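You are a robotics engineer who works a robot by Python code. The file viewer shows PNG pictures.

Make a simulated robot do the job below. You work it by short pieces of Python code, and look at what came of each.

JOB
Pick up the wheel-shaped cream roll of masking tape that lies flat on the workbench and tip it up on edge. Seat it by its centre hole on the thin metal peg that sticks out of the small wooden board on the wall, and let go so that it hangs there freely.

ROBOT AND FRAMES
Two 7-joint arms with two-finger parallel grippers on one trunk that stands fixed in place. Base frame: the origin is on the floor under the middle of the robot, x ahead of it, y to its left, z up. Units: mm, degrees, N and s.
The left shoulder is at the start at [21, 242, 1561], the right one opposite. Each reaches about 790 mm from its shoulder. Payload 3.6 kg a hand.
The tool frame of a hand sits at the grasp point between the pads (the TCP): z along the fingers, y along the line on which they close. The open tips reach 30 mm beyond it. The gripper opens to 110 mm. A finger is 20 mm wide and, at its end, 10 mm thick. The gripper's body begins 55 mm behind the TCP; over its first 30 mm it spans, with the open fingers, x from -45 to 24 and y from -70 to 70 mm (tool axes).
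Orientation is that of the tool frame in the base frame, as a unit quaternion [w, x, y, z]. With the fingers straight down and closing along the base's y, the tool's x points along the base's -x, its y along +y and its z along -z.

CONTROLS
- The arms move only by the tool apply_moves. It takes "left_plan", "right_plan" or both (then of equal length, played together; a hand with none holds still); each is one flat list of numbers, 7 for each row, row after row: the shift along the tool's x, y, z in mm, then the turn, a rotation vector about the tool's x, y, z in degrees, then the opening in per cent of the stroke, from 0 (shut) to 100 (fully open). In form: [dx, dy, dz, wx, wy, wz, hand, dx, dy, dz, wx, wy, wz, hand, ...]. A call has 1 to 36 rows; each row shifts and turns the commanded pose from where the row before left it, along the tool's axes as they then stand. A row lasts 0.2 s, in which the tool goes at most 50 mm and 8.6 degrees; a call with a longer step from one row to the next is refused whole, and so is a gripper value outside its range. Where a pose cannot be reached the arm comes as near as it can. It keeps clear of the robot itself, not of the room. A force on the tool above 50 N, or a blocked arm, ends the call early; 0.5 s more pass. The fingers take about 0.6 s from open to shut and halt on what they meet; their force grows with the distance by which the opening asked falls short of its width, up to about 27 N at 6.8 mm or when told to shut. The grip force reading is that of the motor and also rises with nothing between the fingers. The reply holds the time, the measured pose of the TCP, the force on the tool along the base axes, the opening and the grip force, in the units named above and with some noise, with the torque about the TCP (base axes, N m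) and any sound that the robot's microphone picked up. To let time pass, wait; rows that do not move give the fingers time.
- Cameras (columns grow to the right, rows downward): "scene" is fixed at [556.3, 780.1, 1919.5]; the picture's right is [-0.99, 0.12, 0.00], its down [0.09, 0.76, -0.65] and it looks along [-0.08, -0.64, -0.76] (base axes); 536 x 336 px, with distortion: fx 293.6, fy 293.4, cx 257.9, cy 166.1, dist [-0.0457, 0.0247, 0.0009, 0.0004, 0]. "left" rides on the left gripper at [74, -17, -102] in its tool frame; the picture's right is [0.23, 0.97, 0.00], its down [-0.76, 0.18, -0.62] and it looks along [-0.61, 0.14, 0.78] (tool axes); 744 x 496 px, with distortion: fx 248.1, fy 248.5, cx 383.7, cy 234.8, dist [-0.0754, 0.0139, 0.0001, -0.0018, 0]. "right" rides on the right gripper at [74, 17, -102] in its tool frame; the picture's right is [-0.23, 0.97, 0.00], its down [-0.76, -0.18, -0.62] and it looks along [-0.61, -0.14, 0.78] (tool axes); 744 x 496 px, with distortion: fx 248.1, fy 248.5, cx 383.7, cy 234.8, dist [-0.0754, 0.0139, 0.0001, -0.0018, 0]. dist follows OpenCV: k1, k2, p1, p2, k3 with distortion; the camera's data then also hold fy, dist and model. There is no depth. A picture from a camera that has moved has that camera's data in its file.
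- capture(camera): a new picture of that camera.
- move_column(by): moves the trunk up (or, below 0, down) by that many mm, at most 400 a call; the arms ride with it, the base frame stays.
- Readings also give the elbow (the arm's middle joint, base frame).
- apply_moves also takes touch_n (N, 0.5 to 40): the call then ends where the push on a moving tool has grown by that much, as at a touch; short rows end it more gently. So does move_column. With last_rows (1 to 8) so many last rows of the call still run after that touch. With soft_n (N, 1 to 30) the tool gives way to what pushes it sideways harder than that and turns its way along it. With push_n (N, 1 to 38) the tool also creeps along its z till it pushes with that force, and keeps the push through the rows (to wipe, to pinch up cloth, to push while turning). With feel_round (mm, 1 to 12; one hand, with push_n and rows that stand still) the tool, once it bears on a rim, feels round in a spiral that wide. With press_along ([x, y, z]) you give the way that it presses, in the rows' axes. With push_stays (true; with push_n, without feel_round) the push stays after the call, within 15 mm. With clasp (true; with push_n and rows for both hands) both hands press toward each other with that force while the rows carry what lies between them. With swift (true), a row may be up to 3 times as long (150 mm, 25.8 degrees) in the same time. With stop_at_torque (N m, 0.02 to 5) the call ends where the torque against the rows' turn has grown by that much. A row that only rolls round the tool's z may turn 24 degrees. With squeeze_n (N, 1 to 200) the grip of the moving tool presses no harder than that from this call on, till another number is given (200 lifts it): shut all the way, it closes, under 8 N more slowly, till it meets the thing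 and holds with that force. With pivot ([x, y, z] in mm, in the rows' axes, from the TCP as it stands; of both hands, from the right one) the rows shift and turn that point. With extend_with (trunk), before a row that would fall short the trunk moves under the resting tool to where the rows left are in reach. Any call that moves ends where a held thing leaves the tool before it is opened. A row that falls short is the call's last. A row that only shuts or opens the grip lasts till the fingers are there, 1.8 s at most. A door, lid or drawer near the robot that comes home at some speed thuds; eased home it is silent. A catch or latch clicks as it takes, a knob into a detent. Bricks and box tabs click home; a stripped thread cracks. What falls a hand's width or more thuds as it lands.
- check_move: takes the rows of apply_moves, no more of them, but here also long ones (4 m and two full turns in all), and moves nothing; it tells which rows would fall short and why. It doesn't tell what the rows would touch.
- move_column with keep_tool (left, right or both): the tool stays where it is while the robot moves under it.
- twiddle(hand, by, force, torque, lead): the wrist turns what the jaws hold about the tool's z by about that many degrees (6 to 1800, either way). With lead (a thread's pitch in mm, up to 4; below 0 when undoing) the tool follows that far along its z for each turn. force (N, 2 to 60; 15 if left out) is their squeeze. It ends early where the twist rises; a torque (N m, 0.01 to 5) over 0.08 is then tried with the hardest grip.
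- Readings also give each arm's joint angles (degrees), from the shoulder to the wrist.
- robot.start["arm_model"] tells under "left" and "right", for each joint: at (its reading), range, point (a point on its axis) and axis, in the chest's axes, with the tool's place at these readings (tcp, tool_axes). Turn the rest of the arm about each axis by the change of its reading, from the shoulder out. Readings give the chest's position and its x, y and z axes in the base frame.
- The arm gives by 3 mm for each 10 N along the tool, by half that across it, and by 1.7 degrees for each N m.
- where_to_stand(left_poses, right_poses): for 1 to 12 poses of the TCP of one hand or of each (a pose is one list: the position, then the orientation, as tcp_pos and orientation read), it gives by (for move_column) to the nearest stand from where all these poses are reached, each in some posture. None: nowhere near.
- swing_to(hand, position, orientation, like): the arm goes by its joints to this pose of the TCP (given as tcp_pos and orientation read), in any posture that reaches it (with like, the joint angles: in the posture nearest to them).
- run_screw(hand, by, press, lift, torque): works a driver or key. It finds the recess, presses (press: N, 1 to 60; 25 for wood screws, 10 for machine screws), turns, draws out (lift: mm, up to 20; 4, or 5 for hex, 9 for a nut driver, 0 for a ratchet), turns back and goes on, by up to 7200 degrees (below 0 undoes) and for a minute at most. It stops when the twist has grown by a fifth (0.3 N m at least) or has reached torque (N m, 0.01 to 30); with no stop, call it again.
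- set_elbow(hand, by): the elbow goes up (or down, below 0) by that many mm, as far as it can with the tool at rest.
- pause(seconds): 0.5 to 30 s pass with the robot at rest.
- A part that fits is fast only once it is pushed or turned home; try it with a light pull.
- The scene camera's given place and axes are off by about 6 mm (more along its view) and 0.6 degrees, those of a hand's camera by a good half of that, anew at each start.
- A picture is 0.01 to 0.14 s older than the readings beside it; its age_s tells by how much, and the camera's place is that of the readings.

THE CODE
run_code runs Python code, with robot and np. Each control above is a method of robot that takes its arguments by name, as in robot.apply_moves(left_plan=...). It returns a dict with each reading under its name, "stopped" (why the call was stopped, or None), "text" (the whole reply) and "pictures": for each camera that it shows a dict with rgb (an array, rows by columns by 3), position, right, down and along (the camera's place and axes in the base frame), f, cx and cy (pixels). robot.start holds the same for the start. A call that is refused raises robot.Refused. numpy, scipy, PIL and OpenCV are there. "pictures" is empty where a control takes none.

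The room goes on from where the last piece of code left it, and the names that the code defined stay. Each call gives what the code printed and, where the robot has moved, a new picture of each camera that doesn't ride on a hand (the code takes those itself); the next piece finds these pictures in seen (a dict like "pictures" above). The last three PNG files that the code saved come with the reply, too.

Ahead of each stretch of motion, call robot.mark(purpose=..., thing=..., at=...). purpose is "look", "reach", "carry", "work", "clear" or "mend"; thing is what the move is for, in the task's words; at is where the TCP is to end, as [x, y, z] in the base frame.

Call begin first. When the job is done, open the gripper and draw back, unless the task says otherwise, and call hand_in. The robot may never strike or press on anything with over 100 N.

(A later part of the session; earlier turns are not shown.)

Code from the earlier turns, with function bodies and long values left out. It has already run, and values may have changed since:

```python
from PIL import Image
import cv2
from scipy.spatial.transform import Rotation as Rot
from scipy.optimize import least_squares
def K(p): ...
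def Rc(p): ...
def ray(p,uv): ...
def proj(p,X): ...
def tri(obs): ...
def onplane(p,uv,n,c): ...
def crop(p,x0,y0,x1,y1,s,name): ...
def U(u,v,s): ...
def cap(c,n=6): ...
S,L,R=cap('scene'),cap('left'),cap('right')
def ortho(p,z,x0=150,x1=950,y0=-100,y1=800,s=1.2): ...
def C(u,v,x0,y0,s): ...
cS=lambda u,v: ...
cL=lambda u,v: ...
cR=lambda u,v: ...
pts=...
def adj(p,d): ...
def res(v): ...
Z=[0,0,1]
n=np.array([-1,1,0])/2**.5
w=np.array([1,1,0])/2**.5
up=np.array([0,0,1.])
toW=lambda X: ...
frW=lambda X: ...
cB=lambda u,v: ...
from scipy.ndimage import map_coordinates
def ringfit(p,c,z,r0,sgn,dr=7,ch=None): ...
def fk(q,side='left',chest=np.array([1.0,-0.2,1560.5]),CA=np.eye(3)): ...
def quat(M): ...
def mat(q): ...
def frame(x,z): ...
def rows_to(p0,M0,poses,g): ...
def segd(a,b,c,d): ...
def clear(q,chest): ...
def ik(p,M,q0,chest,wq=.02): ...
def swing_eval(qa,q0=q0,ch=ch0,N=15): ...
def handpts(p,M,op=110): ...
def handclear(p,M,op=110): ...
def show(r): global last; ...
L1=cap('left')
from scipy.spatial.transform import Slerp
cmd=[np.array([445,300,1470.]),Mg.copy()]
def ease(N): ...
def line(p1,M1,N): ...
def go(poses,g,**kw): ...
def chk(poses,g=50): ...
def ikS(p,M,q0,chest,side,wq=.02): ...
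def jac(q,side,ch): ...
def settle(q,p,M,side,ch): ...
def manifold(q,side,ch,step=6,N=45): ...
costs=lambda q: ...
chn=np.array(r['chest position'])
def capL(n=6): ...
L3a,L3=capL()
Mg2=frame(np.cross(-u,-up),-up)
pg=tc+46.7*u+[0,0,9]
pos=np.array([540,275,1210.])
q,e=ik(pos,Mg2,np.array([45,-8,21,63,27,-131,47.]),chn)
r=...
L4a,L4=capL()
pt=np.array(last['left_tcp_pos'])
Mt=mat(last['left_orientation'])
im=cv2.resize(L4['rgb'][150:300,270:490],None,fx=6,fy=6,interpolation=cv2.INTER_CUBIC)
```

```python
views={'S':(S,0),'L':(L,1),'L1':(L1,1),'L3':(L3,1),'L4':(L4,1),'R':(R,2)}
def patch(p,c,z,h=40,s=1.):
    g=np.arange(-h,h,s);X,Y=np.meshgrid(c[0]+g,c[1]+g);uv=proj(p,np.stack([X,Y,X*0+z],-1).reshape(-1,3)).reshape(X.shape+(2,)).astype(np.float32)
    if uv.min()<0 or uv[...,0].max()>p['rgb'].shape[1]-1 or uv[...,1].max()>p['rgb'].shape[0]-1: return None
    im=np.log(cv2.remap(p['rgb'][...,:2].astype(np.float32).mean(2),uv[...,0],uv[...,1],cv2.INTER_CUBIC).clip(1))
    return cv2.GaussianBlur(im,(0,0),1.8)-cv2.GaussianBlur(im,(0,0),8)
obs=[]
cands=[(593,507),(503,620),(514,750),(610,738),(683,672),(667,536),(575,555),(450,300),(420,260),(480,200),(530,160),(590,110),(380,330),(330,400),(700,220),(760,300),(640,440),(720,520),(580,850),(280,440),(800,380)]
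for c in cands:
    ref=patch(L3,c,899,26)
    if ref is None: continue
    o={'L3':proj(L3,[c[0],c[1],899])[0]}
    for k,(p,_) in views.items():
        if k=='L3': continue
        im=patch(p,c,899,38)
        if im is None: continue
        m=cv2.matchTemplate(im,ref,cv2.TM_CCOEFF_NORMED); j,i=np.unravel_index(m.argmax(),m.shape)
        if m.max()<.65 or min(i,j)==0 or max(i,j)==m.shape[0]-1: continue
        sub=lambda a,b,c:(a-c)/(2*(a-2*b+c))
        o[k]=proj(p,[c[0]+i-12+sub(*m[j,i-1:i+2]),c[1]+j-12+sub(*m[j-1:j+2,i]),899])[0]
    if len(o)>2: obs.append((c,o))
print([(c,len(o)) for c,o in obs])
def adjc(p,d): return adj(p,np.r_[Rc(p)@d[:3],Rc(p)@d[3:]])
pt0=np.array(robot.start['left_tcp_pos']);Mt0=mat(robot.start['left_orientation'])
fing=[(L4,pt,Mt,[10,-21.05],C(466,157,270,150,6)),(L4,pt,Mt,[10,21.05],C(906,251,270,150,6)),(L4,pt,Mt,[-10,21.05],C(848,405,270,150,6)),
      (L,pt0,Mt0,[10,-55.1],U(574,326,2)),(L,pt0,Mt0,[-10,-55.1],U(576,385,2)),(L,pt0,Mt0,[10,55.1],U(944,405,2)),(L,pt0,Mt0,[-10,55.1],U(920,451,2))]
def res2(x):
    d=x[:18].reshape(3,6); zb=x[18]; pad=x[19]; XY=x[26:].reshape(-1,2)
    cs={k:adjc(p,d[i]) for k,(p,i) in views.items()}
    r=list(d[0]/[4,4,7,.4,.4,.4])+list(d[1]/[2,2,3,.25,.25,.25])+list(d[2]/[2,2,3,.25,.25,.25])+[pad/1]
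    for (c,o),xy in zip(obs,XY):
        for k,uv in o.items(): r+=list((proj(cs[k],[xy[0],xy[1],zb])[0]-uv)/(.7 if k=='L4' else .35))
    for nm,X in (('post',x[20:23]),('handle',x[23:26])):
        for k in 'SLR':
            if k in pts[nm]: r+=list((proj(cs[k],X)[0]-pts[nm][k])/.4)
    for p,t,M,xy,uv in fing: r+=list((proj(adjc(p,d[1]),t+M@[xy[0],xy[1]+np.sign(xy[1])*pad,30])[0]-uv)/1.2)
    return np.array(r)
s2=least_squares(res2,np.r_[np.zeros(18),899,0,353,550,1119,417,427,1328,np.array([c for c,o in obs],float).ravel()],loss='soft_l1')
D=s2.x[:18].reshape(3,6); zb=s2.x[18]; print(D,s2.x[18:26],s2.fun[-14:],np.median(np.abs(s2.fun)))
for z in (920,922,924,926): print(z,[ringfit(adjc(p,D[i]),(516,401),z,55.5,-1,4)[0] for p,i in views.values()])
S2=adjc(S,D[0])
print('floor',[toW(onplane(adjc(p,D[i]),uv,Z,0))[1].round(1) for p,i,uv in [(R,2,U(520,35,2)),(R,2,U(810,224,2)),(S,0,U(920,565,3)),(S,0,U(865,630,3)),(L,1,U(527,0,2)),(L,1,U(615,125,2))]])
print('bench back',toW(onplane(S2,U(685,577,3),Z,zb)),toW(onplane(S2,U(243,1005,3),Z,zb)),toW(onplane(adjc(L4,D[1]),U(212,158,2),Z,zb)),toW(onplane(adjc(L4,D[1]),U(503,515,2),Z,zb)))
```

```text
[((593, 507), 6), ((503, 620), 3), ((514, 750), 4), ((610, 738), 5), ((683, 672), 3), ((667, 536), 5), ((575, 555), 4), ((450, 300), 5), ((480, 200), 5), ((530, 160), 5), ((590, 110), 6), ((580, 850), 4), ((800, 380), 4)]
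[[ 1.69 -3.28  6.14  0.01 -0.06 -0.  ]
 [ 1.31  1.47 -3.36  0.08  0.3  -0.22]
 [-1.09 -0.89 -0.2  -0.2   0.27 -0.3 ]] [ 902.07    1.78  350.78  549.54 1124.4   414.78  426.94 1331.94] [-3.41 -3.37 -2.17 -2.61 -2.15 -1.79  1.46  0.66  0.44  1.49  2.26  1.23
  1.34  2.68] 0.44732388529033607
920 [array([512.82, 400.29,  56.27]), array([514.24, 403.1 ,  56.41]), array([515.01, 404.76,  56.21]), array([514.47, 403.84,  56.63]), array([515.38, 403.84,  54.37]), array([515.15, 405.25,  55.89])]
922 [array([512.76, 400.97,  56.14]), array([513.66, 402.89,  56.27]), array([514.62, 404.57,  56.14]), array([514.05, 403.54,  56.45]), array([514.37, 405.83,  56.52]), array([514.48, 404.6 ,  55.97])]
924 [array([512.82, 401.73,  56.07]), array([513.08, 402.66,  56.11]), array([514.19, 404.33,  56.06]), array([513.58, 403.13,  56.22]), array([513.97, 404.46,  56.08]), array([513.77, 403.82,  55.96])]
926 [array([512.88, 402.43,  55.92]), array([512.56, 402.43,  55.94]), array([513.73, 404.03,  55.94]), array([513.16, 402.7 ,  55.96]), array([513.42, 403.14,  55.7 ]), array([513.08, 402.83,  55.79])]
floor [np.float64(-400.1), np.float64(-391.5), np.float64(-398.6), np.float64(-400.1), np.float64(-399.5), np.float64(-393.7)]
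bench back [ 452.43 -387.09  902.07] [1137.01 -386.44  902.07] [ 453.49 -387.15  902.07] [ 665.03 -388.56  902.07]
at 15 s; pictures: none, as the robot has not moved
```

```python
for nm,p,t,qq in [('L',L,pt0,robot.start['left_orientation']),('L1',L1,[444.5,300.1,1470.0],[-0.001,0,1,-0.001]),('L3',L3,[498.6,321.8,1256.7],[0,-0.001,1,0.001]),('L4',L4,pt,last['left_orientation'])]:
    M=mat(qq); print(nm,M.T@(p['position']-t),(M.T@Rc(p)).T.ravel().round(4)*100)
for i in range(3):
    r=robot.capture(camera='left'); print(r.get('left_tcp_pos'),r.get('left_orientation'),r['pictures']['left']['position'])
print(r['text'])
```

```text
L [ 73.94 -18.45 -99.1 ] [ 22.53  97.43   0.12 -76.16  17.69 -62.34 -60.76  13.95  78.19]
L1 [  72.9   -18.3  -101.02] [ 22.55  97.42  -0.05 -76.27  17.62 -62.23 -60.62  14.07  78.28]
L3 [  75.04  -18.25 -101.84] [ 22.47  97.44   0.25 -76.21  17.73 -62.27 -60.72  13.8   78.25]
L4 [  72.92  -15.41 -101.48] [ 22.97  97.33   0.01 -76.16  17.98 -62.26 -60.6   14.3   78.25]
None None [ 472.4  239.9 1126.5]
None None [ 472.4  239.9 1126.5]
None None [ 472.4  239.9 1126.5]
taken
at 15 s; pictures: none, as the robot has not moved
```

```python
L5=cap('left'); print(L4['position'],L5['position'],np.abs(L5['rgb'].astype(int)-L4['rgb']).mean())
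Rct=Rc(dict(right=[.2263,.974,.0008],down=[-.762,.1775,-.6227],along=[-.6068,.1403,.7824])); pct=np.array([73.8,-17.2,-101.6])
def tool_of(p): M=Rc(p)@Rct.T; return p['position']-M@pct,M
fing=[(p,)+tool_of(p)+(xy,uv) for p,_,_,xy,uv in fing]
s2=least_squares(res2,s2.x,loss='soft_l1')
D=s2.x[:18].reshape(3,6); zb=s2.x[18]; print(D,s2.x[18:26],s2.fun[-14:],np.median(np.abs(s2.fun)))
for z in (922,924,926): print(z,[ringfit(adjc(p,D[i]),(516,401),z,55.5,-1,4)[0] for p,i in list(views.values())+[(L5,1)]])
print(tool_of(L5)[0])
S2=adjc(S,D[0])
print('floor',[toW(onplane(adjc(p,D[i]),uv,Z,0))[1].round(1) for p,i,uv in [(R,2,U(520,35,2)),(R,2,U(810,224,2)),(S,0,U(920,565,3)),(S,0,U(865,630,3)),(L,1,U(527,0,2)),(L,1,U(615,125,2))]])
print('bench back',toW(onplane(S2,U(685,577,3),Z,zb)),toW(onplane(S2,U(243,1005,3),Z,zb)),toW(onplane(adjc(L4,D[1]),U(212,158,2),Z,zb)),toW(onplane(adjc(L4,D[1]),U(503,515,2),Z,zb)))
pa=adjc(L5,D[1]); c3=ringfit(pa,(516,401),924,55.5,-1,4)[0]
im=cv2.resize(((L5['rgb'][100:270,420:600]/255.)**.6*255).astype(np.uint8),None,fx=6,fy=6,interpolation=cv2.INTER_CUBIC); a=np.radians(np.arange(0,360,8))
for rr,z,col in((c3[2],924,(255,0,0)),(35.7,924,(255,0,0)),(35.7,900,(0,255,255)),(c3[2],900,(0,255,255))):
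  for uv in proj(pa,np.c_[c3[0]+rr*np.cos(a),c3[1]+rr*np.sin(a),a*0+z]): cv2.circle(im,tuple(int(x) for x in (uv-[420,100]+.5)*6),2,col,-1)
Image.fromarray(im).save('a.png')
```

```text
[ 472.4  239.9 1126.5] [ 472.4  239.9 1126.5] 3.891372015550931
[[ 1.45 -3.09  7.6  -0.03 -0.05  0.04]
 [ 1.18  0.51 -1.74  0.07  0.28 -0.17]
 [-0.75 -1.6   0.52 -0.2   0.21 -0.27]] [ 900.36    1.23  351.2   549.44 1123.17  414.94  426.56 1331.  ] [ 0.08 -0.73  0.09 -0.54  0.01  0.28  0.69 -0.29 -0.28  0.58  0.07 -0.02
 -0.7   1.53] 0.3737444780935973
922 [array([513.03, 401.46,  56.07]), array([513.55, 402.6 ,  56.14]), array([514.64, 404.36,  56.11]), array([514.03, 403.13,  56.27]), array([514.45, 404.6 ,  56.11]), array([514.23, 403.92,  56.02]), array([514.46, 404.61,  56.12])]
924 [array([513.14, 402.22,  55.96]), array([512.98, 402.37,  55.98]), array([514.17, 404.06,  55.99]), array([513.62, 402.68,  55.99]), array([513.94, 403.32,  55.75]), array([513.57, 402.93,  55.85]), array([513.94, 403.32,  55.75])]
926 [array([513.29, 402.98,  55.82]), array([512.42, 402.14,  55.84]), array([513.72, 403.75,  55.86]), array([513.2 , 402.23,  55.73]), array([513.51, 401.75,  55.21]), array([512.91, 401.92,  55.71]), array([513.51, 401.75,  55.21])]
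[ 539.52  276.15 1025.28]
floor [np.float64(-399.5), np.float64(-391.8), np.float64(-397.4), np.float64(-399.0), np.float64(-398.6), np.float64(-393.1)]
bench back [ 452.44 -387.23  900.36] [1137.12 -387.35  900.36] [ 453.56 -387.07  900.36] [ 664.95 -388.73  900.36]
at 15 s; pictures: a.png
```

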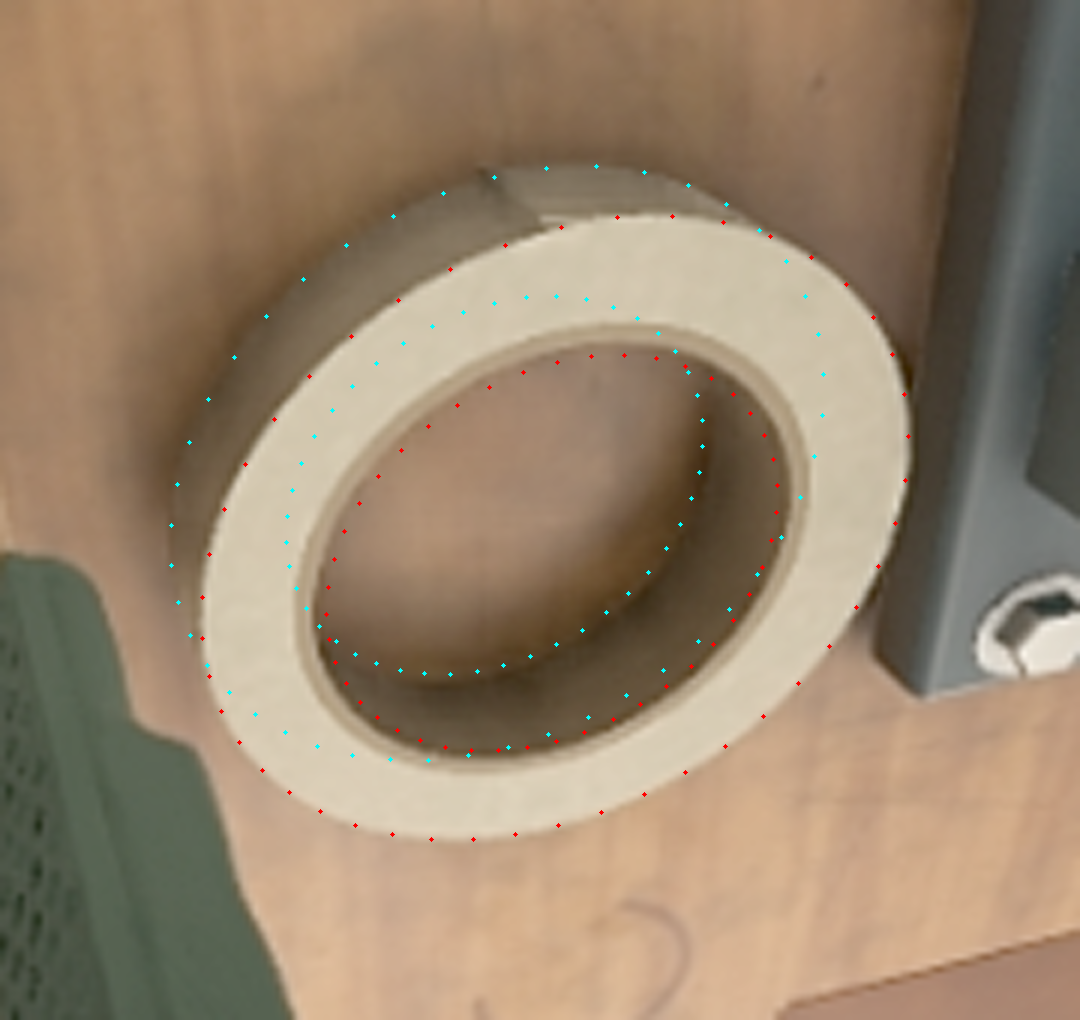

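```python
tc=np.array([513.9,403.0,924]); lev=(np.array([342,496.5,1063.]),np.array([415,426.6,1331.]))
def CAof(r): return np.array(r['chest axes']).T
def clear(q,chest,CA=None):
    p,M,J,A=fk(q,chest=chest,CA=CAof(last) if CA is None else CA); cam=p+M@[80,-18,-108]
    return dict(up=segd(J[1],J[3],*lev),fore=min(segd(J[3],J[4],*lev),segd(J[4],J[5],*lev)),hand=segd(J[5],p,*lev),cam=segd(cam,cam+1e-3,*lev))
phi=230;u=frW([np.cos(np.radians(phi)),np.sin(np.radians(phi)),0]); Mg3=frame(np.cross(-u,-up),-up); pg=tc+46.2*u+[0,0,10]; print(pg)
cmd[:]=[np.array([539.7,275,1025.2]),Mg2]
def bez(P,t):
    P=[np.array(p,float) for p in P]
    while len(P)>1: P=[a+(b-a)*t for a,b in zip(P,P[1:])]
    return P[0]
sl=Slerp([0,1],Rot.from_matrix([Mg2,Mg3])); N=10
ctrl=[cmd[0],pg+[0,0,92],pg+[0,0,65],pg+[0,0,35],pg]
ps=[(bez(ctrl,s),sl(min(1,s/.6)).as_matrix()) for s in ease(N)]
print(np.array([p for p,_ in ps]))
if 'fall short' not in chk(ps):
    robot.mark(purpose='reach',thing='roll of masking tape',at=[float(x) for x in pg])
    go(ps,32)
    L6=cap('left'); Image.fromarray(L6['rgb']).resize((1488,992),Image.LANCZOS).save('a.png')
    print(tool_of(L6)[0], ringfit(adjc(L6,D[1]),tc,924,55.8,-1,4))
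```

```text
[517.93 356.98 934.  ]
[[ 535.59  290.46 1024.94]
 [ 530.28  310.46 1022.93]
 [ 525.23  329.48 1017.71]
 [ 521.48  343.61 1008.53]
 [ 519.29  351.85  995.83]
 [ 518.31  355.53  980.97]
 [ 518.    356.71  965.76]
 [ 517.93  356.95  951.98]
 [ 517.93  356.98  941.05]
 [ 517.93  356.98  934.  ]]
every row is in reach
clock: 17.8
left_tcp_pos: [517.1, 357.4, 933.7]
left_orientation: [-0.001, -0.045, 0.999, -0.001]
left_wrist_force: [0.3, -0.9, 0.3]
left_ft_torque: [-0.01, 0.02, 0.01]
left_gripper_width: 34.8
left_grasp_force: 0.1
left_joint angles: [43.3, -4.8, 37.1, 58.2, 9.7, -111.3, 13.5]
left_elbow: [255.1, 232.5, 1143.6]
right_tcp_pos: [268.2, 150.9, 1425.3]
right_orientation: [0.0, 0.001, 1.0, 0.001]
right_wrist_force: [0.8, -0.6, 0.1]
right_ft_torque: [-0.01, -0.03, 0.0]
right_gripper_width: 110.2
right_grasp_force: 0.1
right_joint angles: [139.0, -14.5, -89.8, 71.2, -80.8, 114.0, -130.4]
right_elbow: [233.9, -133.9, 1578.4]
left joints allow a turn about the tool's z of: [210.0, -190.0]
trunk travel left (down, up): [-477.0, 286.0]
chest position: [14.1, 0.8, 1362.9]
chest axes: [[0.9993, 0.0, -0.0363], [0.0, 1.0, -0.0002], [0.0363, 0.0002, 0.9993]]
stops so far: 1
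room tcp [ 618.36 -112.92  933.7 ] elbow [ 344.79  -15.98 1143.6 ] {'up': 262, 'fore': 174, 'hand': 189, 'cam': 188}
[517.86 356.51 932.87] (array([514.98, 402.57,  55.77]), np.float64(0.09120034790439036))
at 18 s; pictures: scene, a.png
```

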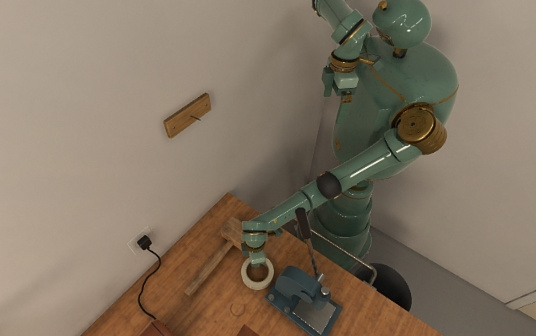

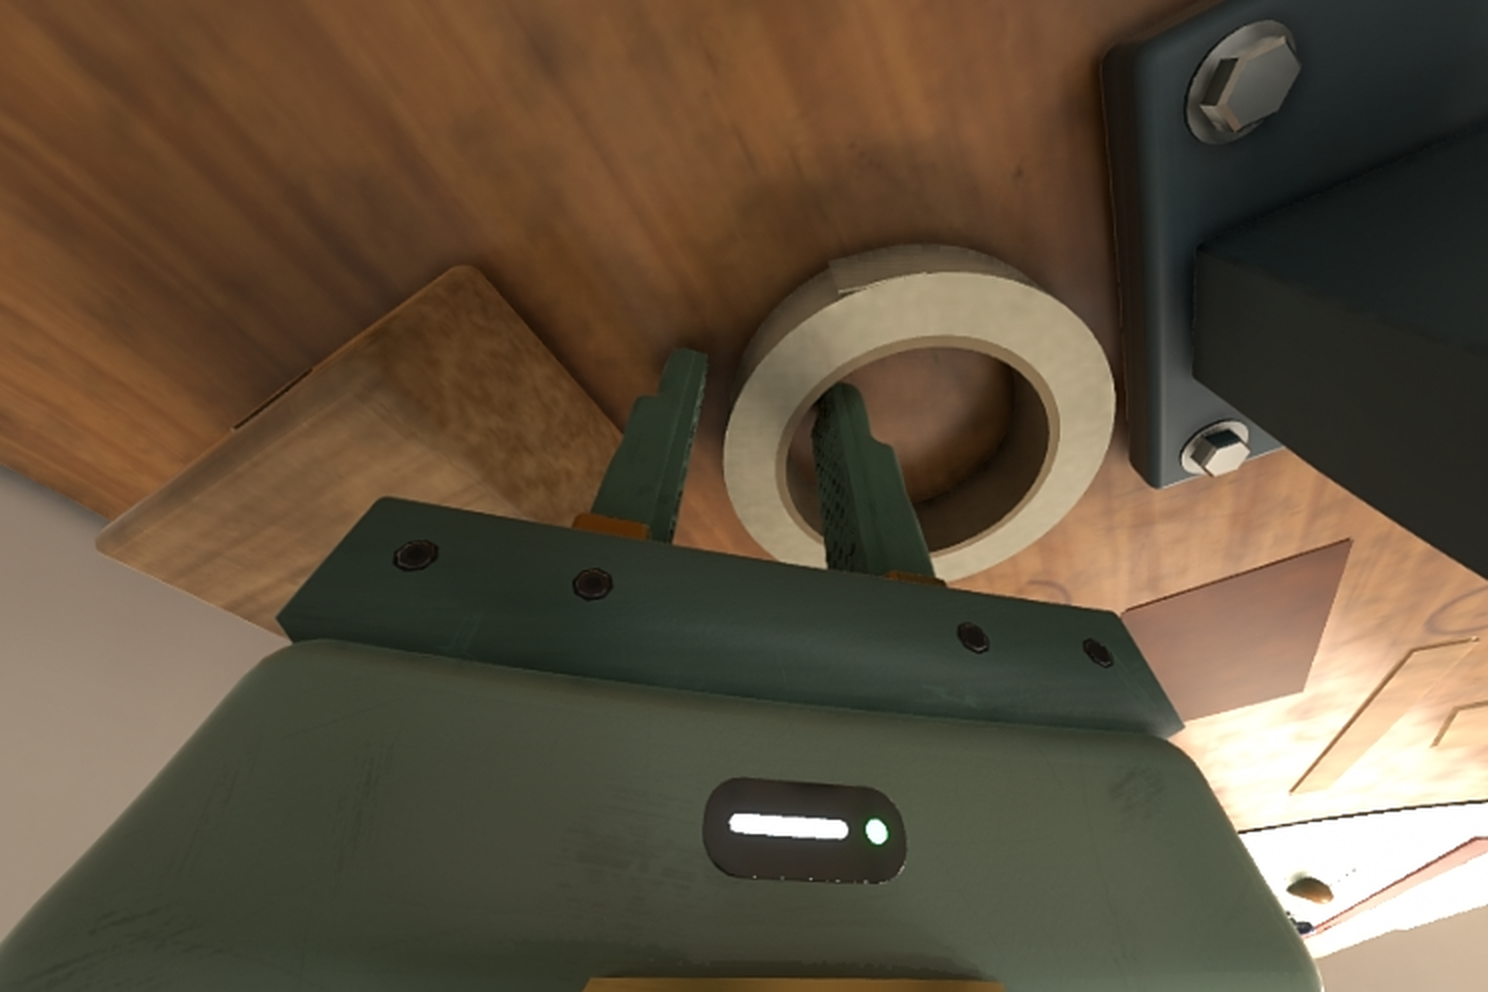

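```python
r=go([(cmd[0],cmd[1])],0)
for c in (-381,-378,-375):
  b=onplane(S2,cB(566,502),n,c); t=onplane(S2,cB(710,563),w,w@b); print('base',toW(b),'tip',toW(t),'back',toW(onplane(S2,cB(187,570),up,onplane(S2,cB(225,596),n,c)[2])))
chn=np.array(last['chest position']);CAn=CAof(last); qn=np.array(last['left_joint angles'])
_fk=fk
def fk(q,side='left',chest=None,CA=None): return _fk(q,side,np.array(last['chest position']) if chest is None else chest,CAof(last) if CA is None else CA)
def Mh(psi): s,c=np.sin(np.radians(psi)),np.cos(np.radians(psi)); return frame(-up,frW([s,-c,0]))
ringb=np.array([0,46.2,33.])  # centre of the roll's far face, in the tool frame
def hang(a,b,z,psi=0): M=Mh(psi); return frW([a,b,z])-M@ringb,M
for nm,(p,M) in dict(pre=hang(562,-310,1378,15),fin=hang(562,-374,1365)).items():
    q,e=ik(p,M,np.array([55,0,10,90,70,-80,0.]),chn); print(nm,toW(p),q,e)
    for qq in manifold(q,'left',chn)[::3]: print('    ',qq.round(0),toW(fk(qq)[2][3]).round(0),costs(qq),{k:int(x) for k,x in clear(qq,chn).items()})
```

```text
clock: 18.3
left_tcp_pos: [517.6, 357.5, 934.2]
left_orientation: [0.0, -0.045, 0.999, -0.001]
left_wrist_force: [-0.8, -0.4, 0.6]
left_mean force: [0.3, -0.01, -0.14]
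left_ft_torque: [-0.03, -0.02, -0.04]
left_gripper_width: 16.1
left_grasp_force: 26.7
left_joint angles: [43.4, -4.7, 37.1, 58.2, 9.6, -111.3, 13.5]
left_elbow: [254.3, 232.2, 1144.2]
right_tcp_pos: [268.2, 150.9, 1425.2]
right_orientation: [0.0, 0.001, 1.0, 0.001]
right_wrist_force: [0.6, -0.6, -0.4]
right_mean force: [-0.09, -0.04, -0.17]
right_ft_torque: [-0.03, 0.01, -0.02]
right_gripper_width: 110.2
right_grasp_force: 0.1
right_joint angles: [139.0, -14.5, -89.8, 71.2, -80.8, 114.0, -130.4]
right_elbow: [233.9, -133.9, 1578.4]
left joints allow a turn about the tool's z of: [210.0, -190.0]
trunk travel left (down, up): [-477.0, 286.0]
chest position: [14.1, 0.8, 1362.9]
chest axes: [[0.9993, 0.0, -0.0363], [0.0, 1.0, -0.0001], [0.0363, 0.0001, 0.9993]]
stops so far: 1
room tcp [ 618.79 -113.21  934.2 ] elbow [ 344.01  -15.63 1144.2 ] {'up': 261, 'fore': 173, 'hand': 189, 'cam': 187}
base [ 559.28 -381.   1390.53] tip [ 559.28 -339.39 1396.71] back [ 636.69 -392.2  1420.09]
base [ 561.4  -378.   1393.47] tip [ 561.4  -336.63 1399.61] back [ 638.38 -389.14 1422.86]
base [ 563.52 -375.   1396.41] tip [ 563.52 -333.86 1402.52] back [ 640.07 -386.07 1425.64]
pre [ 508.83 -290.08 1378.  ] [ 39.85  -4.91   4.91 116.21  56.95 -84.29   4.63] 0.0049423126658136906
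     [ 43. -20.  16. 116.  56. -95.  -6.] [ 277.  -73. 1156.] [1.77, 1.12, 0.76, 210] {'up': 343, 'fore': 183, 'hand': 183, 'cam': 240}
     [ 40.  -9.   8. 116.  57. -87.   2.] [ 316.  -34. 1138.] [1.48, 0.71, 0.25, 178] {'up': 298, 'fore': 183, 'hand': 183, 'cam': 240}
     [ 40.   3.  -0. 116.  57. -79.  10.] [ 355.    7. 1133.] [1.22, 0.44, 0.08, 150] {'up': 248, 'fore': 179, 'hand': 183, 'cam': 240}
     [ 40.  14.  -8. 116.  55. -70.  18.] [ 394.   47. 1142.] [1.01, 0.29, 0.03, 127] {'up': 202, 'fore': 167, 'hand': 183, 'cam': 240}
     [ 43.  24. -17. 116.  53. -62.  26.] [ 428.   84. 1162.] [0.86, 0.21, 0.02, 109] {'up': 166, 'fore': 144, 'hand': 183, 'cam': 240}
     [ 47.  33. -25. 116.  49. -55.  35.] [ 455.  114. 1191.] [0.76, 0.17, 0.02, 100] {'up': 147, 'fore': 120, 'hand': 183, 'cam': 240}
     [ 52.  41. -35. 116.  45. -49.  44.] [ 475.  137. 1222.] [0.72, 0.16, 0.02, 98] {'up': 144, 'fore': 108, 'hand': 183, 'cam': 240}
     [ 59.  47. -45. 116.  39. -44.  54.] [ 489.  154. 1254.] [0.73, 0.17, 0.02, 105] {'up': 151, 'fore': 103, 'hand': 183, 'cam': 240}
     [ 67.  51. -55. 116.  33. -40.  64.] [ 498.  165. 1284.] [0.78, 0.18, 0.02, 120] {'up': 161, 'fore': 102, 'hand': 183, 'cam': 240}
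     [ 75.  54. -66. 116.  27. -38.  74.] [ 503.  172. 1312.] [0.88, 0.22, 0.02, 143] {'up': 172, 'fore': 102, 'hand': 183, 'cam': 240}
     [ 83.  55. -76. 116.  21. -36.  84.] [ 506.  176. 1338.] [1.02, 0.27, 0.03, 174] {'up': 182, 'fore': 104, 'hand': 183, 'cam': 240}
     [ 92.  56. -87. 116.  15. -35.  93.] [ 507.  179. 1363.] [1.19, 0.36, 0.04, 211] {'up': 192, 'fore': 108, 'hand': 183, 'cam': 240}
     [100.  56. -97. 116.   9. -35. 104.] [ 506.  179. 1388.] [1.39, 0.49, 0.07, 257] {'up': 200, 'fore': 114, 'hand': 183, 'cam': 240}
     [ 109.   55. -108.  116.    3.  -35.  114.] [ 503.  178. 1412.] [1.63, 0.67, 0.14, 309] {'up': 209, 'fore': 121, 'hand': 183, 'cam': 240}
     [ 117.   53. -118.  116.   -3.  -36.  125.] [ 498.  174. 1438.] [1.9, 0.92, 0.27, 369] {'up': 219, 'fore': 130, 'hand': 183, 'cam': 240}
     [ 124.   50. -127.  116.   -8.  -38.  136.] [ 491.  168. 1464.] [2.2, 1.24, 0.51, 435] {'up': 232, 'fore': 140, 'hand': 183, 'cam': 240}
     [ 131.   46. -137.  116.  -13.  -41.  148.] [ 480.  159. 1492.] [2.53, 1.64, 0.92, 508] {'up': 248, 'fore': 151, 'hand': 183, 'cam': 240}
fin [ 515.8 -341.  1365. ] [ 45.98  -2.38   5.11  97.97  74.72 -80.8   -9.68] 0.0019179766541801333
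     [  51.  -22.   25.   98.   69. -101.  -17.] [ 292.  -96. 1190.] [1.68, 1.13, 0.9, 234] {'up': 333, 'fore': 181, 'hand': 181, 'cam': 264}
     [ 48. -12.  15.  98.  72. -91. -13.] [ 322.  -63. 1169.] [1.41, 0.73, 0.35, 200] {'up': 299, 'fore': 180, 'hand': 181, 'cam': 264}
     [ 46.  -2.   5.  98.  75. -81. -10.] [ 355.  -28. 1158.] [1.15, 0.45, 0.11, 170] {'up': 256, 'fore': 175, 'hand': 181, 'cam': 264}
     [ 46.   8.  -4.  98.  77. -70.  -6.] [ 389.    9. 1159.] [0.94, 0.26, 0.03, 144] {'up': 213, 'fore': 163, 'hand': 181, 'cam': 264}
     [ 48.  17. -14.  98.  78. -59.  -3.] [ 421.   43. 1172.] [0.76, 0.16, 0.01, 123] {'up': 174, 'fore': 145, 'hand': 181, 'cam': 264}
     [ 51.  26. -24.  98.  78. -48.  -0.] [ 449.   74. 1195.] [0.64, 0.11, 0.0, 109] {'up': 145, 'fore': 116, 'hand': 181, 'cam': 264}
     [ 56.  34. -35.  98.  78. -38.   3.] [ 472.   98. 1224.] [0.57, 0.08, 0.0, 101] {'up': 130, 'fore': 93, 'hand': 181, 'cam': 264}
     [ 63.  40. -47.  98.  77. -28.   7.] [ 488.  116. 1256.] [0.55, 0.08, 0.0, 101] {'up': 129, 'fore': 79, 'hand': 181, 'cam': 264}
     [ 70.  44. -59.  98.  74. -20.  12.] [ 498.  127. 1287.] [0.57, 0.08, 0.0, 106] {'up': 135, 'fore': 72, 'hand': 181, 'cam': 264}
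     [ 77.  47. -69.  98.  67. -14.  21.] [ 504.  134. 1313.] [0.61, 0.1, 0.0, 114] {'up': 143, 'fore': 69, 'hand': 181, 'cam': 264}
     [ 83.  48. -77.  98.  58.  -9.  32.] [ 507.  136. 1332.] [0.65, 0.11, 0.01, 120] {'up': 149, 'fore': 69, 'hand': 181, 'cam': 264}
     [ 86.  48. -81.  98.  46.  -7.  44.] [ 508.  138. 1343.] [0.69, 0.13, 0.01, 127] {'up': 152, 'fore': 70, 'hand': 181, 'cam': 264}
     [ 89.  49. -85.  98.  34.  -6.  57.] [ 508.  138. 1351.] [0.73, 0.15, 0.01, 137] {'up': 155, 'fore': 71, 'hand': 181, 'cam': 264}
     [ 90.  49. -87.  98.  22.  -5.  70.] [ 508.  138. 1357.] [0.79, 0.18, 0.02, 152] {'up': 156, 'fore': 73, 'hand': 181, 'cam': 264}
     [ 92.  49. -89.  98.  10.  -5.  83.] [ 508.  138. 1362.] [0.86, 0.22, 0.02, 172] {'up': 158, 'fore': 74, 'hand': 181, 'cam': 264}
     [ 93.  49. -91.  98.  -2.  -5.  96.] [ 508.  138. 1366.] [0.96, 0.27, 0.03, 199] {'up': 159, 'fore': 75, 'hand': 181, 'cam': 264}
     [ 95.  49. -93.  98. -15.  -5. 109.] [ 508.  138. 1371.] [1.09, 0.35, 0.05, 233] {'up': 161, 'fore': 77, 'hand': 181, 'cam': 264}
     [ 96.  49. -95.  98. -26.  -6. 122.] [ 508.  138. 1376.] [1.24, 0.46, 0.09, 273] {'up': 162, 'fore': 78, 'hand': 181, 'cam': 264}
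at 18 s; pictures: scene
```

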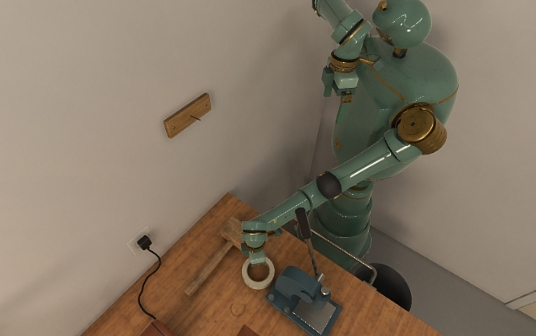

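```python
pp,Mp=hang(561,-308,1380,13)
wr=lambda p,M:p-190*M[:,2]
W0,W1=wr(*cmd),wr(pp,Mp)
ctrl=[W0,W0+[0,0,110],frW([490,-125,1270]),W1]
sl=Slerp([0,1],Rot.from_matrix([cmd[1],Mp])); N=22
def sm(x): x=np.clip(x,0,1); return x*x*(2-x)
ps=[]
for s in ease(N):
    M=sl(sm((s-.1)/.9)).as_matrix(); ps.append((bez(ctrl,s)+190*M[:,2],M))
rows=np.array(rows_to(cmd[0],cmd[1],ps,0)).reshape(-1,7); print(np.linalg.norm(rows[:,:3],axis=1).max(),np.linalg.norm(rows[:,3:6],axis=1).max())
aa=np.radians(np.arange(0,360,20)); ringpts=np.array([[56*np.cos(a),46.2+56*np.sin(a),z] for a in aa for z in(9,33)])
q=qn.copy()
for p,M in ps:
    q=settle(q,p,M,'left',chn); ms=manifold(q,'left',chn,step=12,N=20); cl=[clear(x,chn)['fore'] for x in ms]; io=np.argmin([costs(x)[0] for x in ms])
    rp=toW(ringpts@M.T+p)
    print(toW(p).round(0),q.round(0),'cl',int(min(clear(q,chn).values())),'opt',int(cl[io]),'worst',int(min(cl)),'hand',int(handclear(p,M,18)),'ring b',rp[:,1].min().round(),rp[:,1].max().round(),'zmin',rp[:,2].min().round())
chk(ps,0)
```

```text
37.93330875790852 8.401749640532687
[ 619. -114.  940.] [  44.   -5.   38.   60.   10. -113.   14.] cl 172 opt 95 worst 41 hand 165 ring b -134.0 -23.0 zmin 907.0
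[ 618. -114.  948.] [  44.   -6.   38.   62.   10. -115.   14.] cl 171 opt 84 worst 39 hand 162 ring b -134.0 -23.0 zmin 915.0
[ 616. -114.  958.] [  44.   -7.   39.   64.   10. -117.   14.] cl 170 opt 84 worst 36 hand 159 ring b -134.0 -23.0 zmin 925.0
[ 614. -114.  969.] [  45.   -8.   39.   66.   10. -120.   14.] cl 168 opt 75 worst 34 hand 155 ring b -134.0 -24.0 zmin 936.0
[ 611. -117.  981.] [  45.  -10.   40.   69.   10. -122.   14.] cl 167 opt 66 worst 33 hand 151 ring b -137.0 -26.0 zmin 948.0
[ 608. -122.  994.] [  45.  -11.   40.   73.   11. -124.   14.] cl 164 opt 68 worst 32 hand 149 ring b -143.0 -32.0 zmin 958.0
[ 606. -130. 1008.] [  45.  -13.   40.   77.   12. -125.   13.] cl 162 opt 60 worst 33 hand 149 ring b -154.0 -41.0 zmin 969.0
[ 603. -142. 1024.] [  45.  -15.   40.   80.   14. -125.   11.] cl 158 opt 62 worst 35 hand 151 ring b -168.0 -55.0 zmin 980.0
[ 600. -158. 1041.] [  45.  -17.   40.   85.   16. -124.    9.] cl 154 opt 72 worst 39 hand 156 ring b -187.0 -73.0 zmin 992.0
[ 596. -176. 1061.] [  44.  -19.   39.   89.   19. -122.    6.] cl 152 opt 66 worst 44 hand 162 ring b -208.0 -95.0 zmin 1006.0
[ 592. -196. 1084.] [  44.  -21.   38.   93.   22. -120.    3.] cl 150 opt 76 worst 50 hand 170 ring b -231.0 -120.0 zmin 1024.0
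[ 586. -216. 1111.] [  44.  -23.   37.   97.   26. -118.    0.] cl 150 opt 79 worst 57 hand 177 ring b -254.0 -147.0 zmin 1046.0
[ 579. -235. 1142.] [  44.  -25.   36.  100.   30. -115.   -3.] cl 151 opt 83 worst 64 hand 184 ring b -275.0 -173.0 zmin 1074.0
[ 570. -252. 1175.] [  44.  -26.   35.  103.   34. -113.   -6.] cl 152 opt 94 worst 71 hand 189 ring b -293.0 -198.0 zmin 1105.0
[ 561. -266. 1209.] [  44.  -28.   34.  106.   38. -111.   -8.] cl 155 opt 97 worst 77 hand 193 ring b -306.0 -220.0 zmin 1139.0
[ 551. -275. 1243.] [  45.  -29.   33.  109.   42. -109.  -10.] cl 158 opt 158 worst 158 hand 194 ring b -315.0 -238.0 zmin 1174.0
[ 541. -282. 1275.] [  45.  -30.   32.  111.   46. -108.  -12.] cl 162 opt 162 worst 162 hand 193 ring b -320.0 -251.0 zmin 1208.0
[ 531. -286. 1304.] [  46.  -31.   32.  113.   49. -108.  -13.] cl 165 opt 165 worst 165 hand 193 ring b -323.0 -260.0 zmin 1239.0
[ 523. -287. 1329.] [  47.  -32.   31.  114.   51. -107.  -14.] cl 168 opt 168 worst 168 hand 195 ring b -323.0 -267.0 zmin 1267.0
[ 517. -288. 1351.] [  48.  -32.   31.  115.   54. -107.  -15.] cl 171 opt 171 worst 171 hand 197 ring b -322.0 -270.0 zmin 1291.0
[ 512. -287. 1367.] [  49.  -32.   31.  116.   55. -107.  -15.] cl 174 opt 174 worst 174 hand 199 ring b -321.0 -272.0 zmin 1310.0
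[ 509. -286. 1380.] [  50.  -32.   31.  116.   57. -107.  -15.] cl 176 opt 176 worst 176 hand 200 ring b -320.0 -272.0 zmin 1324.0
every row is in reach
at 18 s; pictures: scene
```

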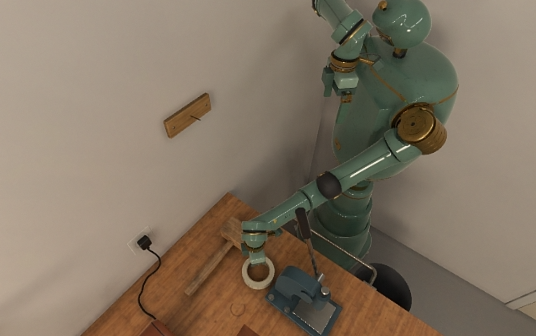

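```python
robot.mark(purpose='carry',thing='roll of masking tape',at=[float(x) for x in hang(561,-372,1360)[0]])
r=go(ps,0)
L7=cap('left'); Image.fromarray(L7['rgb']).resize((1488,992),Image.LANCZOS).save('a.png')
S7=cap('scene'); crop(S7,140,60,340,260,5,'b.png')
```

```text
clock: 23.3
left_tcp_pos: [561.3, 155.7, 1380.3]
left_orientation: [0.68, 0.195, 0.679, -0.195]
left_wrist_force: [0.6, 0.1, -1.4]
left_ft_torque: [-0.03, 0.07, 0.0]
left_gripper_width: 16.0
left_grasp_force: 27.1
left_joint angles: [40.6, -6.5, 7.5, 116.2, 60.6, -88.0, 3.1]
left_elbow: [246.7, 209.9, 1138.8]
right_tcp_pos: [268.2, 151.0, 1425.1]
right_orientation: [0.0, 0.001, 1.0, 0.001]
right_wrist_force: [0.0, 0.0, -0.6]
right_ft_torque: [0.0, 0.02, -0.07]
right_gripper_width: 110.2
right_grasp_force: 0.0
right_joint angles: [139.0, -14.5, -89.8, 71.3, -80.8, 113.9, -130.3]
right_elbow: [237.1, -133.6, 1578.3]
left joints allow a turn about the tool's z of: [330.0, -50.0]
trunk travel left (down, up): [-477.0, 286.0]
chest position: [14.1, 0.9, 1363.2]
chest axes: [[0.9993, 0.0, -0.0362], [0.0, 1.0, -0.0002], [0.0362, 0.0002, 0.9993]]
stops so far: 1
room tcp [ 507.  -286.8 1380.3] elbow [ 322.86  -26.02 1138.8 ] {'up': 286, 'fore': 176, 'hand': 177, 'cam': 234}
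at 23 s; pictures: scene, a.png, b.png
```

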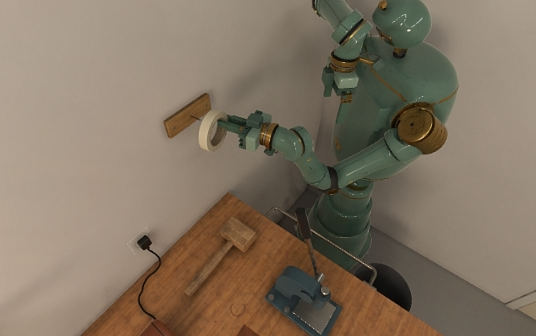

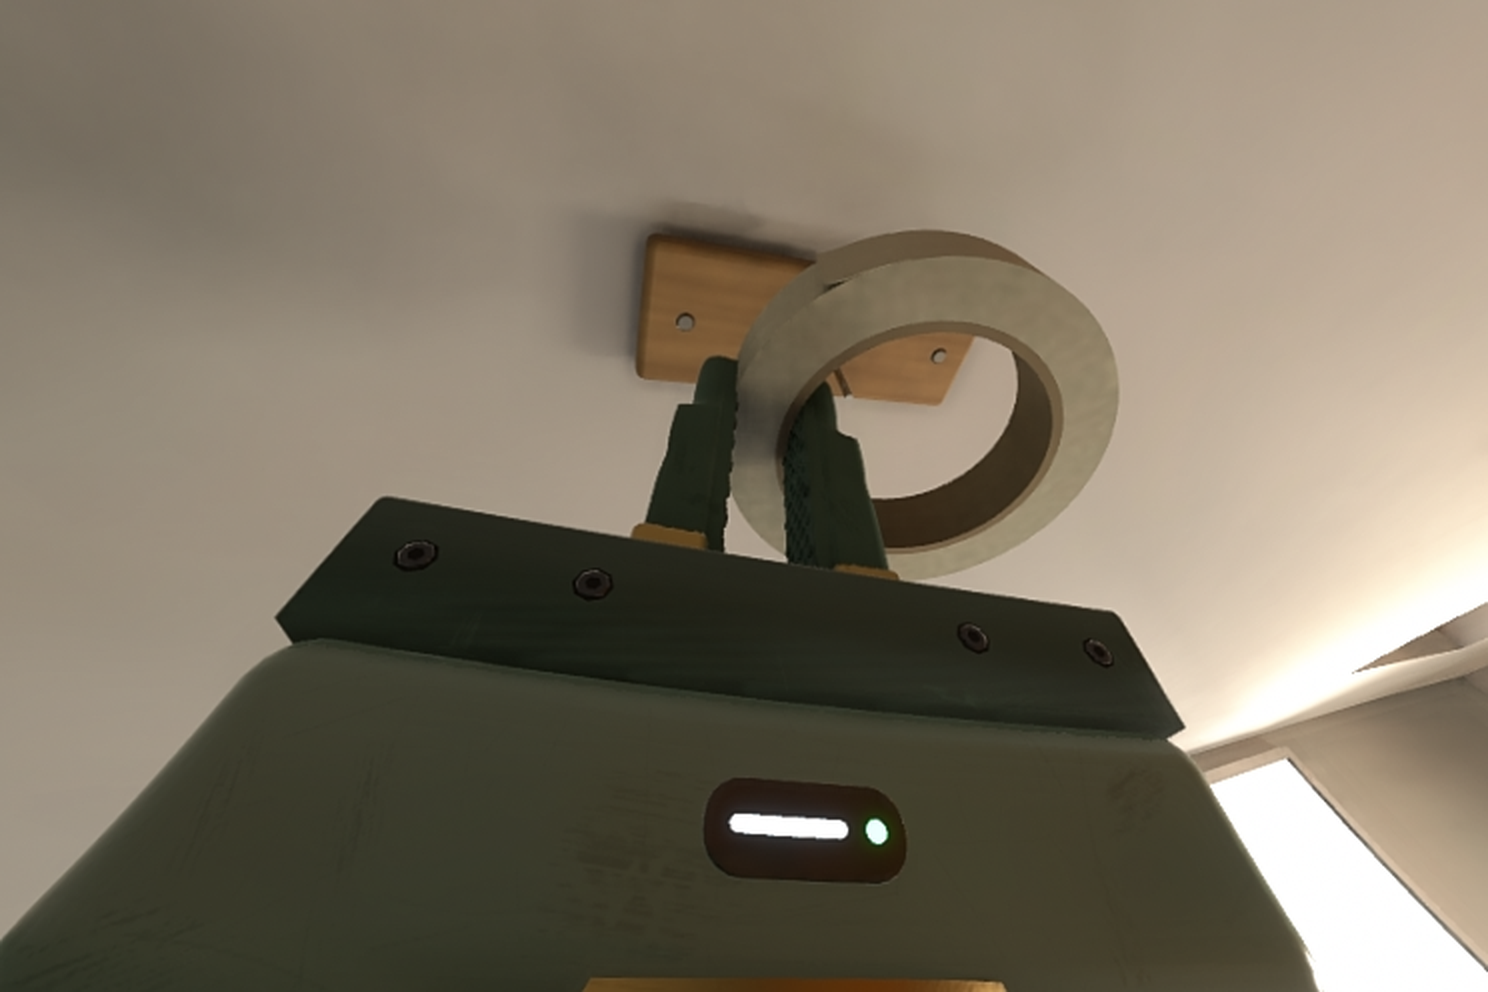

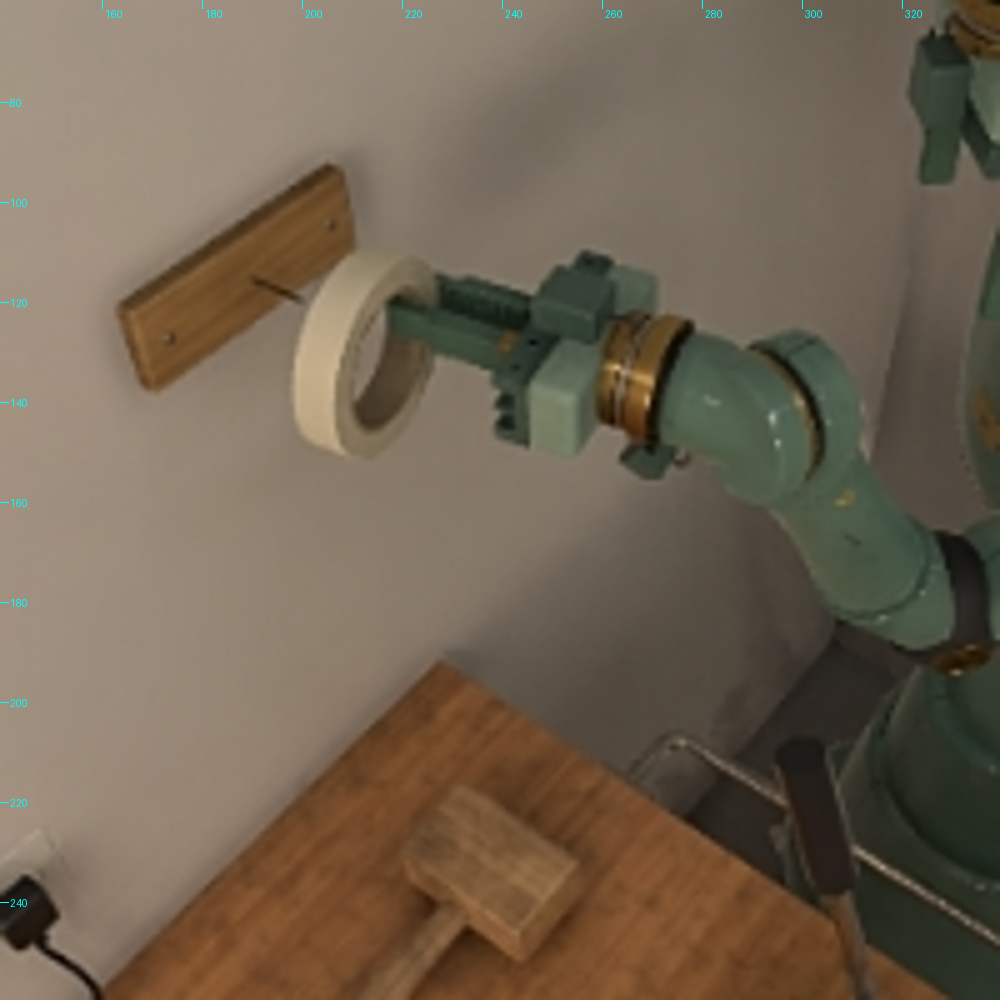

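```python
crop(L7,310,105,500,215,8,'a.png')
def ring_in_tool(p,x0=(3,46,9,0,0)):
    pa=adjc(p,D[1]); t,M=tool_of(p); g=p['rgb'].astype(float)
    x=np.array(x0,float)
    def P3(x,rr,a,dz=0):
        Rr=Rot.from_rotvec(np.radians([x[3],x[4],0])).as_matrix()
        return (np.c_[rr*np.cos(a),rr*np.sin(a),0*rr*a+dz]@Rr.T+x[:3])@M.T+t
    E=[]
    for r0,dz,angs,dr in ((55.8,0,range(0,150,6),4),(55.8,24,range(-30,35,6),4),(38,0,range(75,165,6),1.8),(38,24,range(85,150,6),4)):
        for a in np.radians(list(angs)):
            rs=np.arange(r0-dr,r0+dr,.1); uv=proj(pa,P3(x,rs,a,dz))
            gr=sum(np.gradient(map_coordinates(g[...,c],[uv[:,1],uv[:,0]],order=3))**2 for c in range(3)); E.append((r0,dz,uv[gr.argmax()]))
    def f(x):
        Rr=Rot.from_rotvec(np.radians([x[3],x[4],0])).as_matrix(); ax=M@Rr[:,2]; out=[]
        for r0,dz,uv in E:
            c=t+M@x[:3]+ax*dz; out.append(np.linalg.norm(onplane(pa,uv,ax,ax@c)-c)-r0)
        return np.array(out)
    s=least_squares(f,x,loss='cauchy',f_scale=.3); return s.x,np.median(np.abs(s.fun)),P3
x,e,P3=ring_in_tool(L7,(5,46,9,0,0)); x,e,P3=ring_in_tool(L7,x); print(x,e); xr=x
La=adjc(L7,D[1]); print(toW(tool_of(L7)[0]))
im=cv2.resize(L7['rgb'][100:300,330:580],None,fx=5,fy=5,interpolation=cv2.INTER_CUBIC)
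for rr in (38,55.8):
  for dz in (0,24):
    for uv in proj(La,P3(x,rr+0*a,a,dz)): cv2.circle(im,tuple(int(k) for k in (uv-[330,100]+.5)*5),2,(255,0,0) if dz==0 else (0,255,255),-1)
Image.fromarray(im).save('b.png')
for nm,us,ul in [('s2',cB(785,348),U(685,322,2)),('s1',cB(332,667),U(938.5,356,2)),('tip',cB(710,563),U(847,396,2))]:
    X,e=tri([(S2,us),(La,ul)]); print(nm,toW(X),e)
```

```text
[ 1.99 44.05  8.27  0.13  1.41] 0.2007034833008987
[ 507.67 -285.62 1379.87]
s2 [ 497.63 -382.39 1389.01] [array([-0.1,  0.2]), array([-0.8,  0.4])]
s1 [ 620.5  -381.45 1388.57] [array([-0.1,  0.5]), array([-1.5,  0.6])]
tip [ 557.77 -342.11 1393.26] [array([-0.1,  0.3]), array([-1. ,  0.4])]
at 23 s; pictures: a.png, b.png
```

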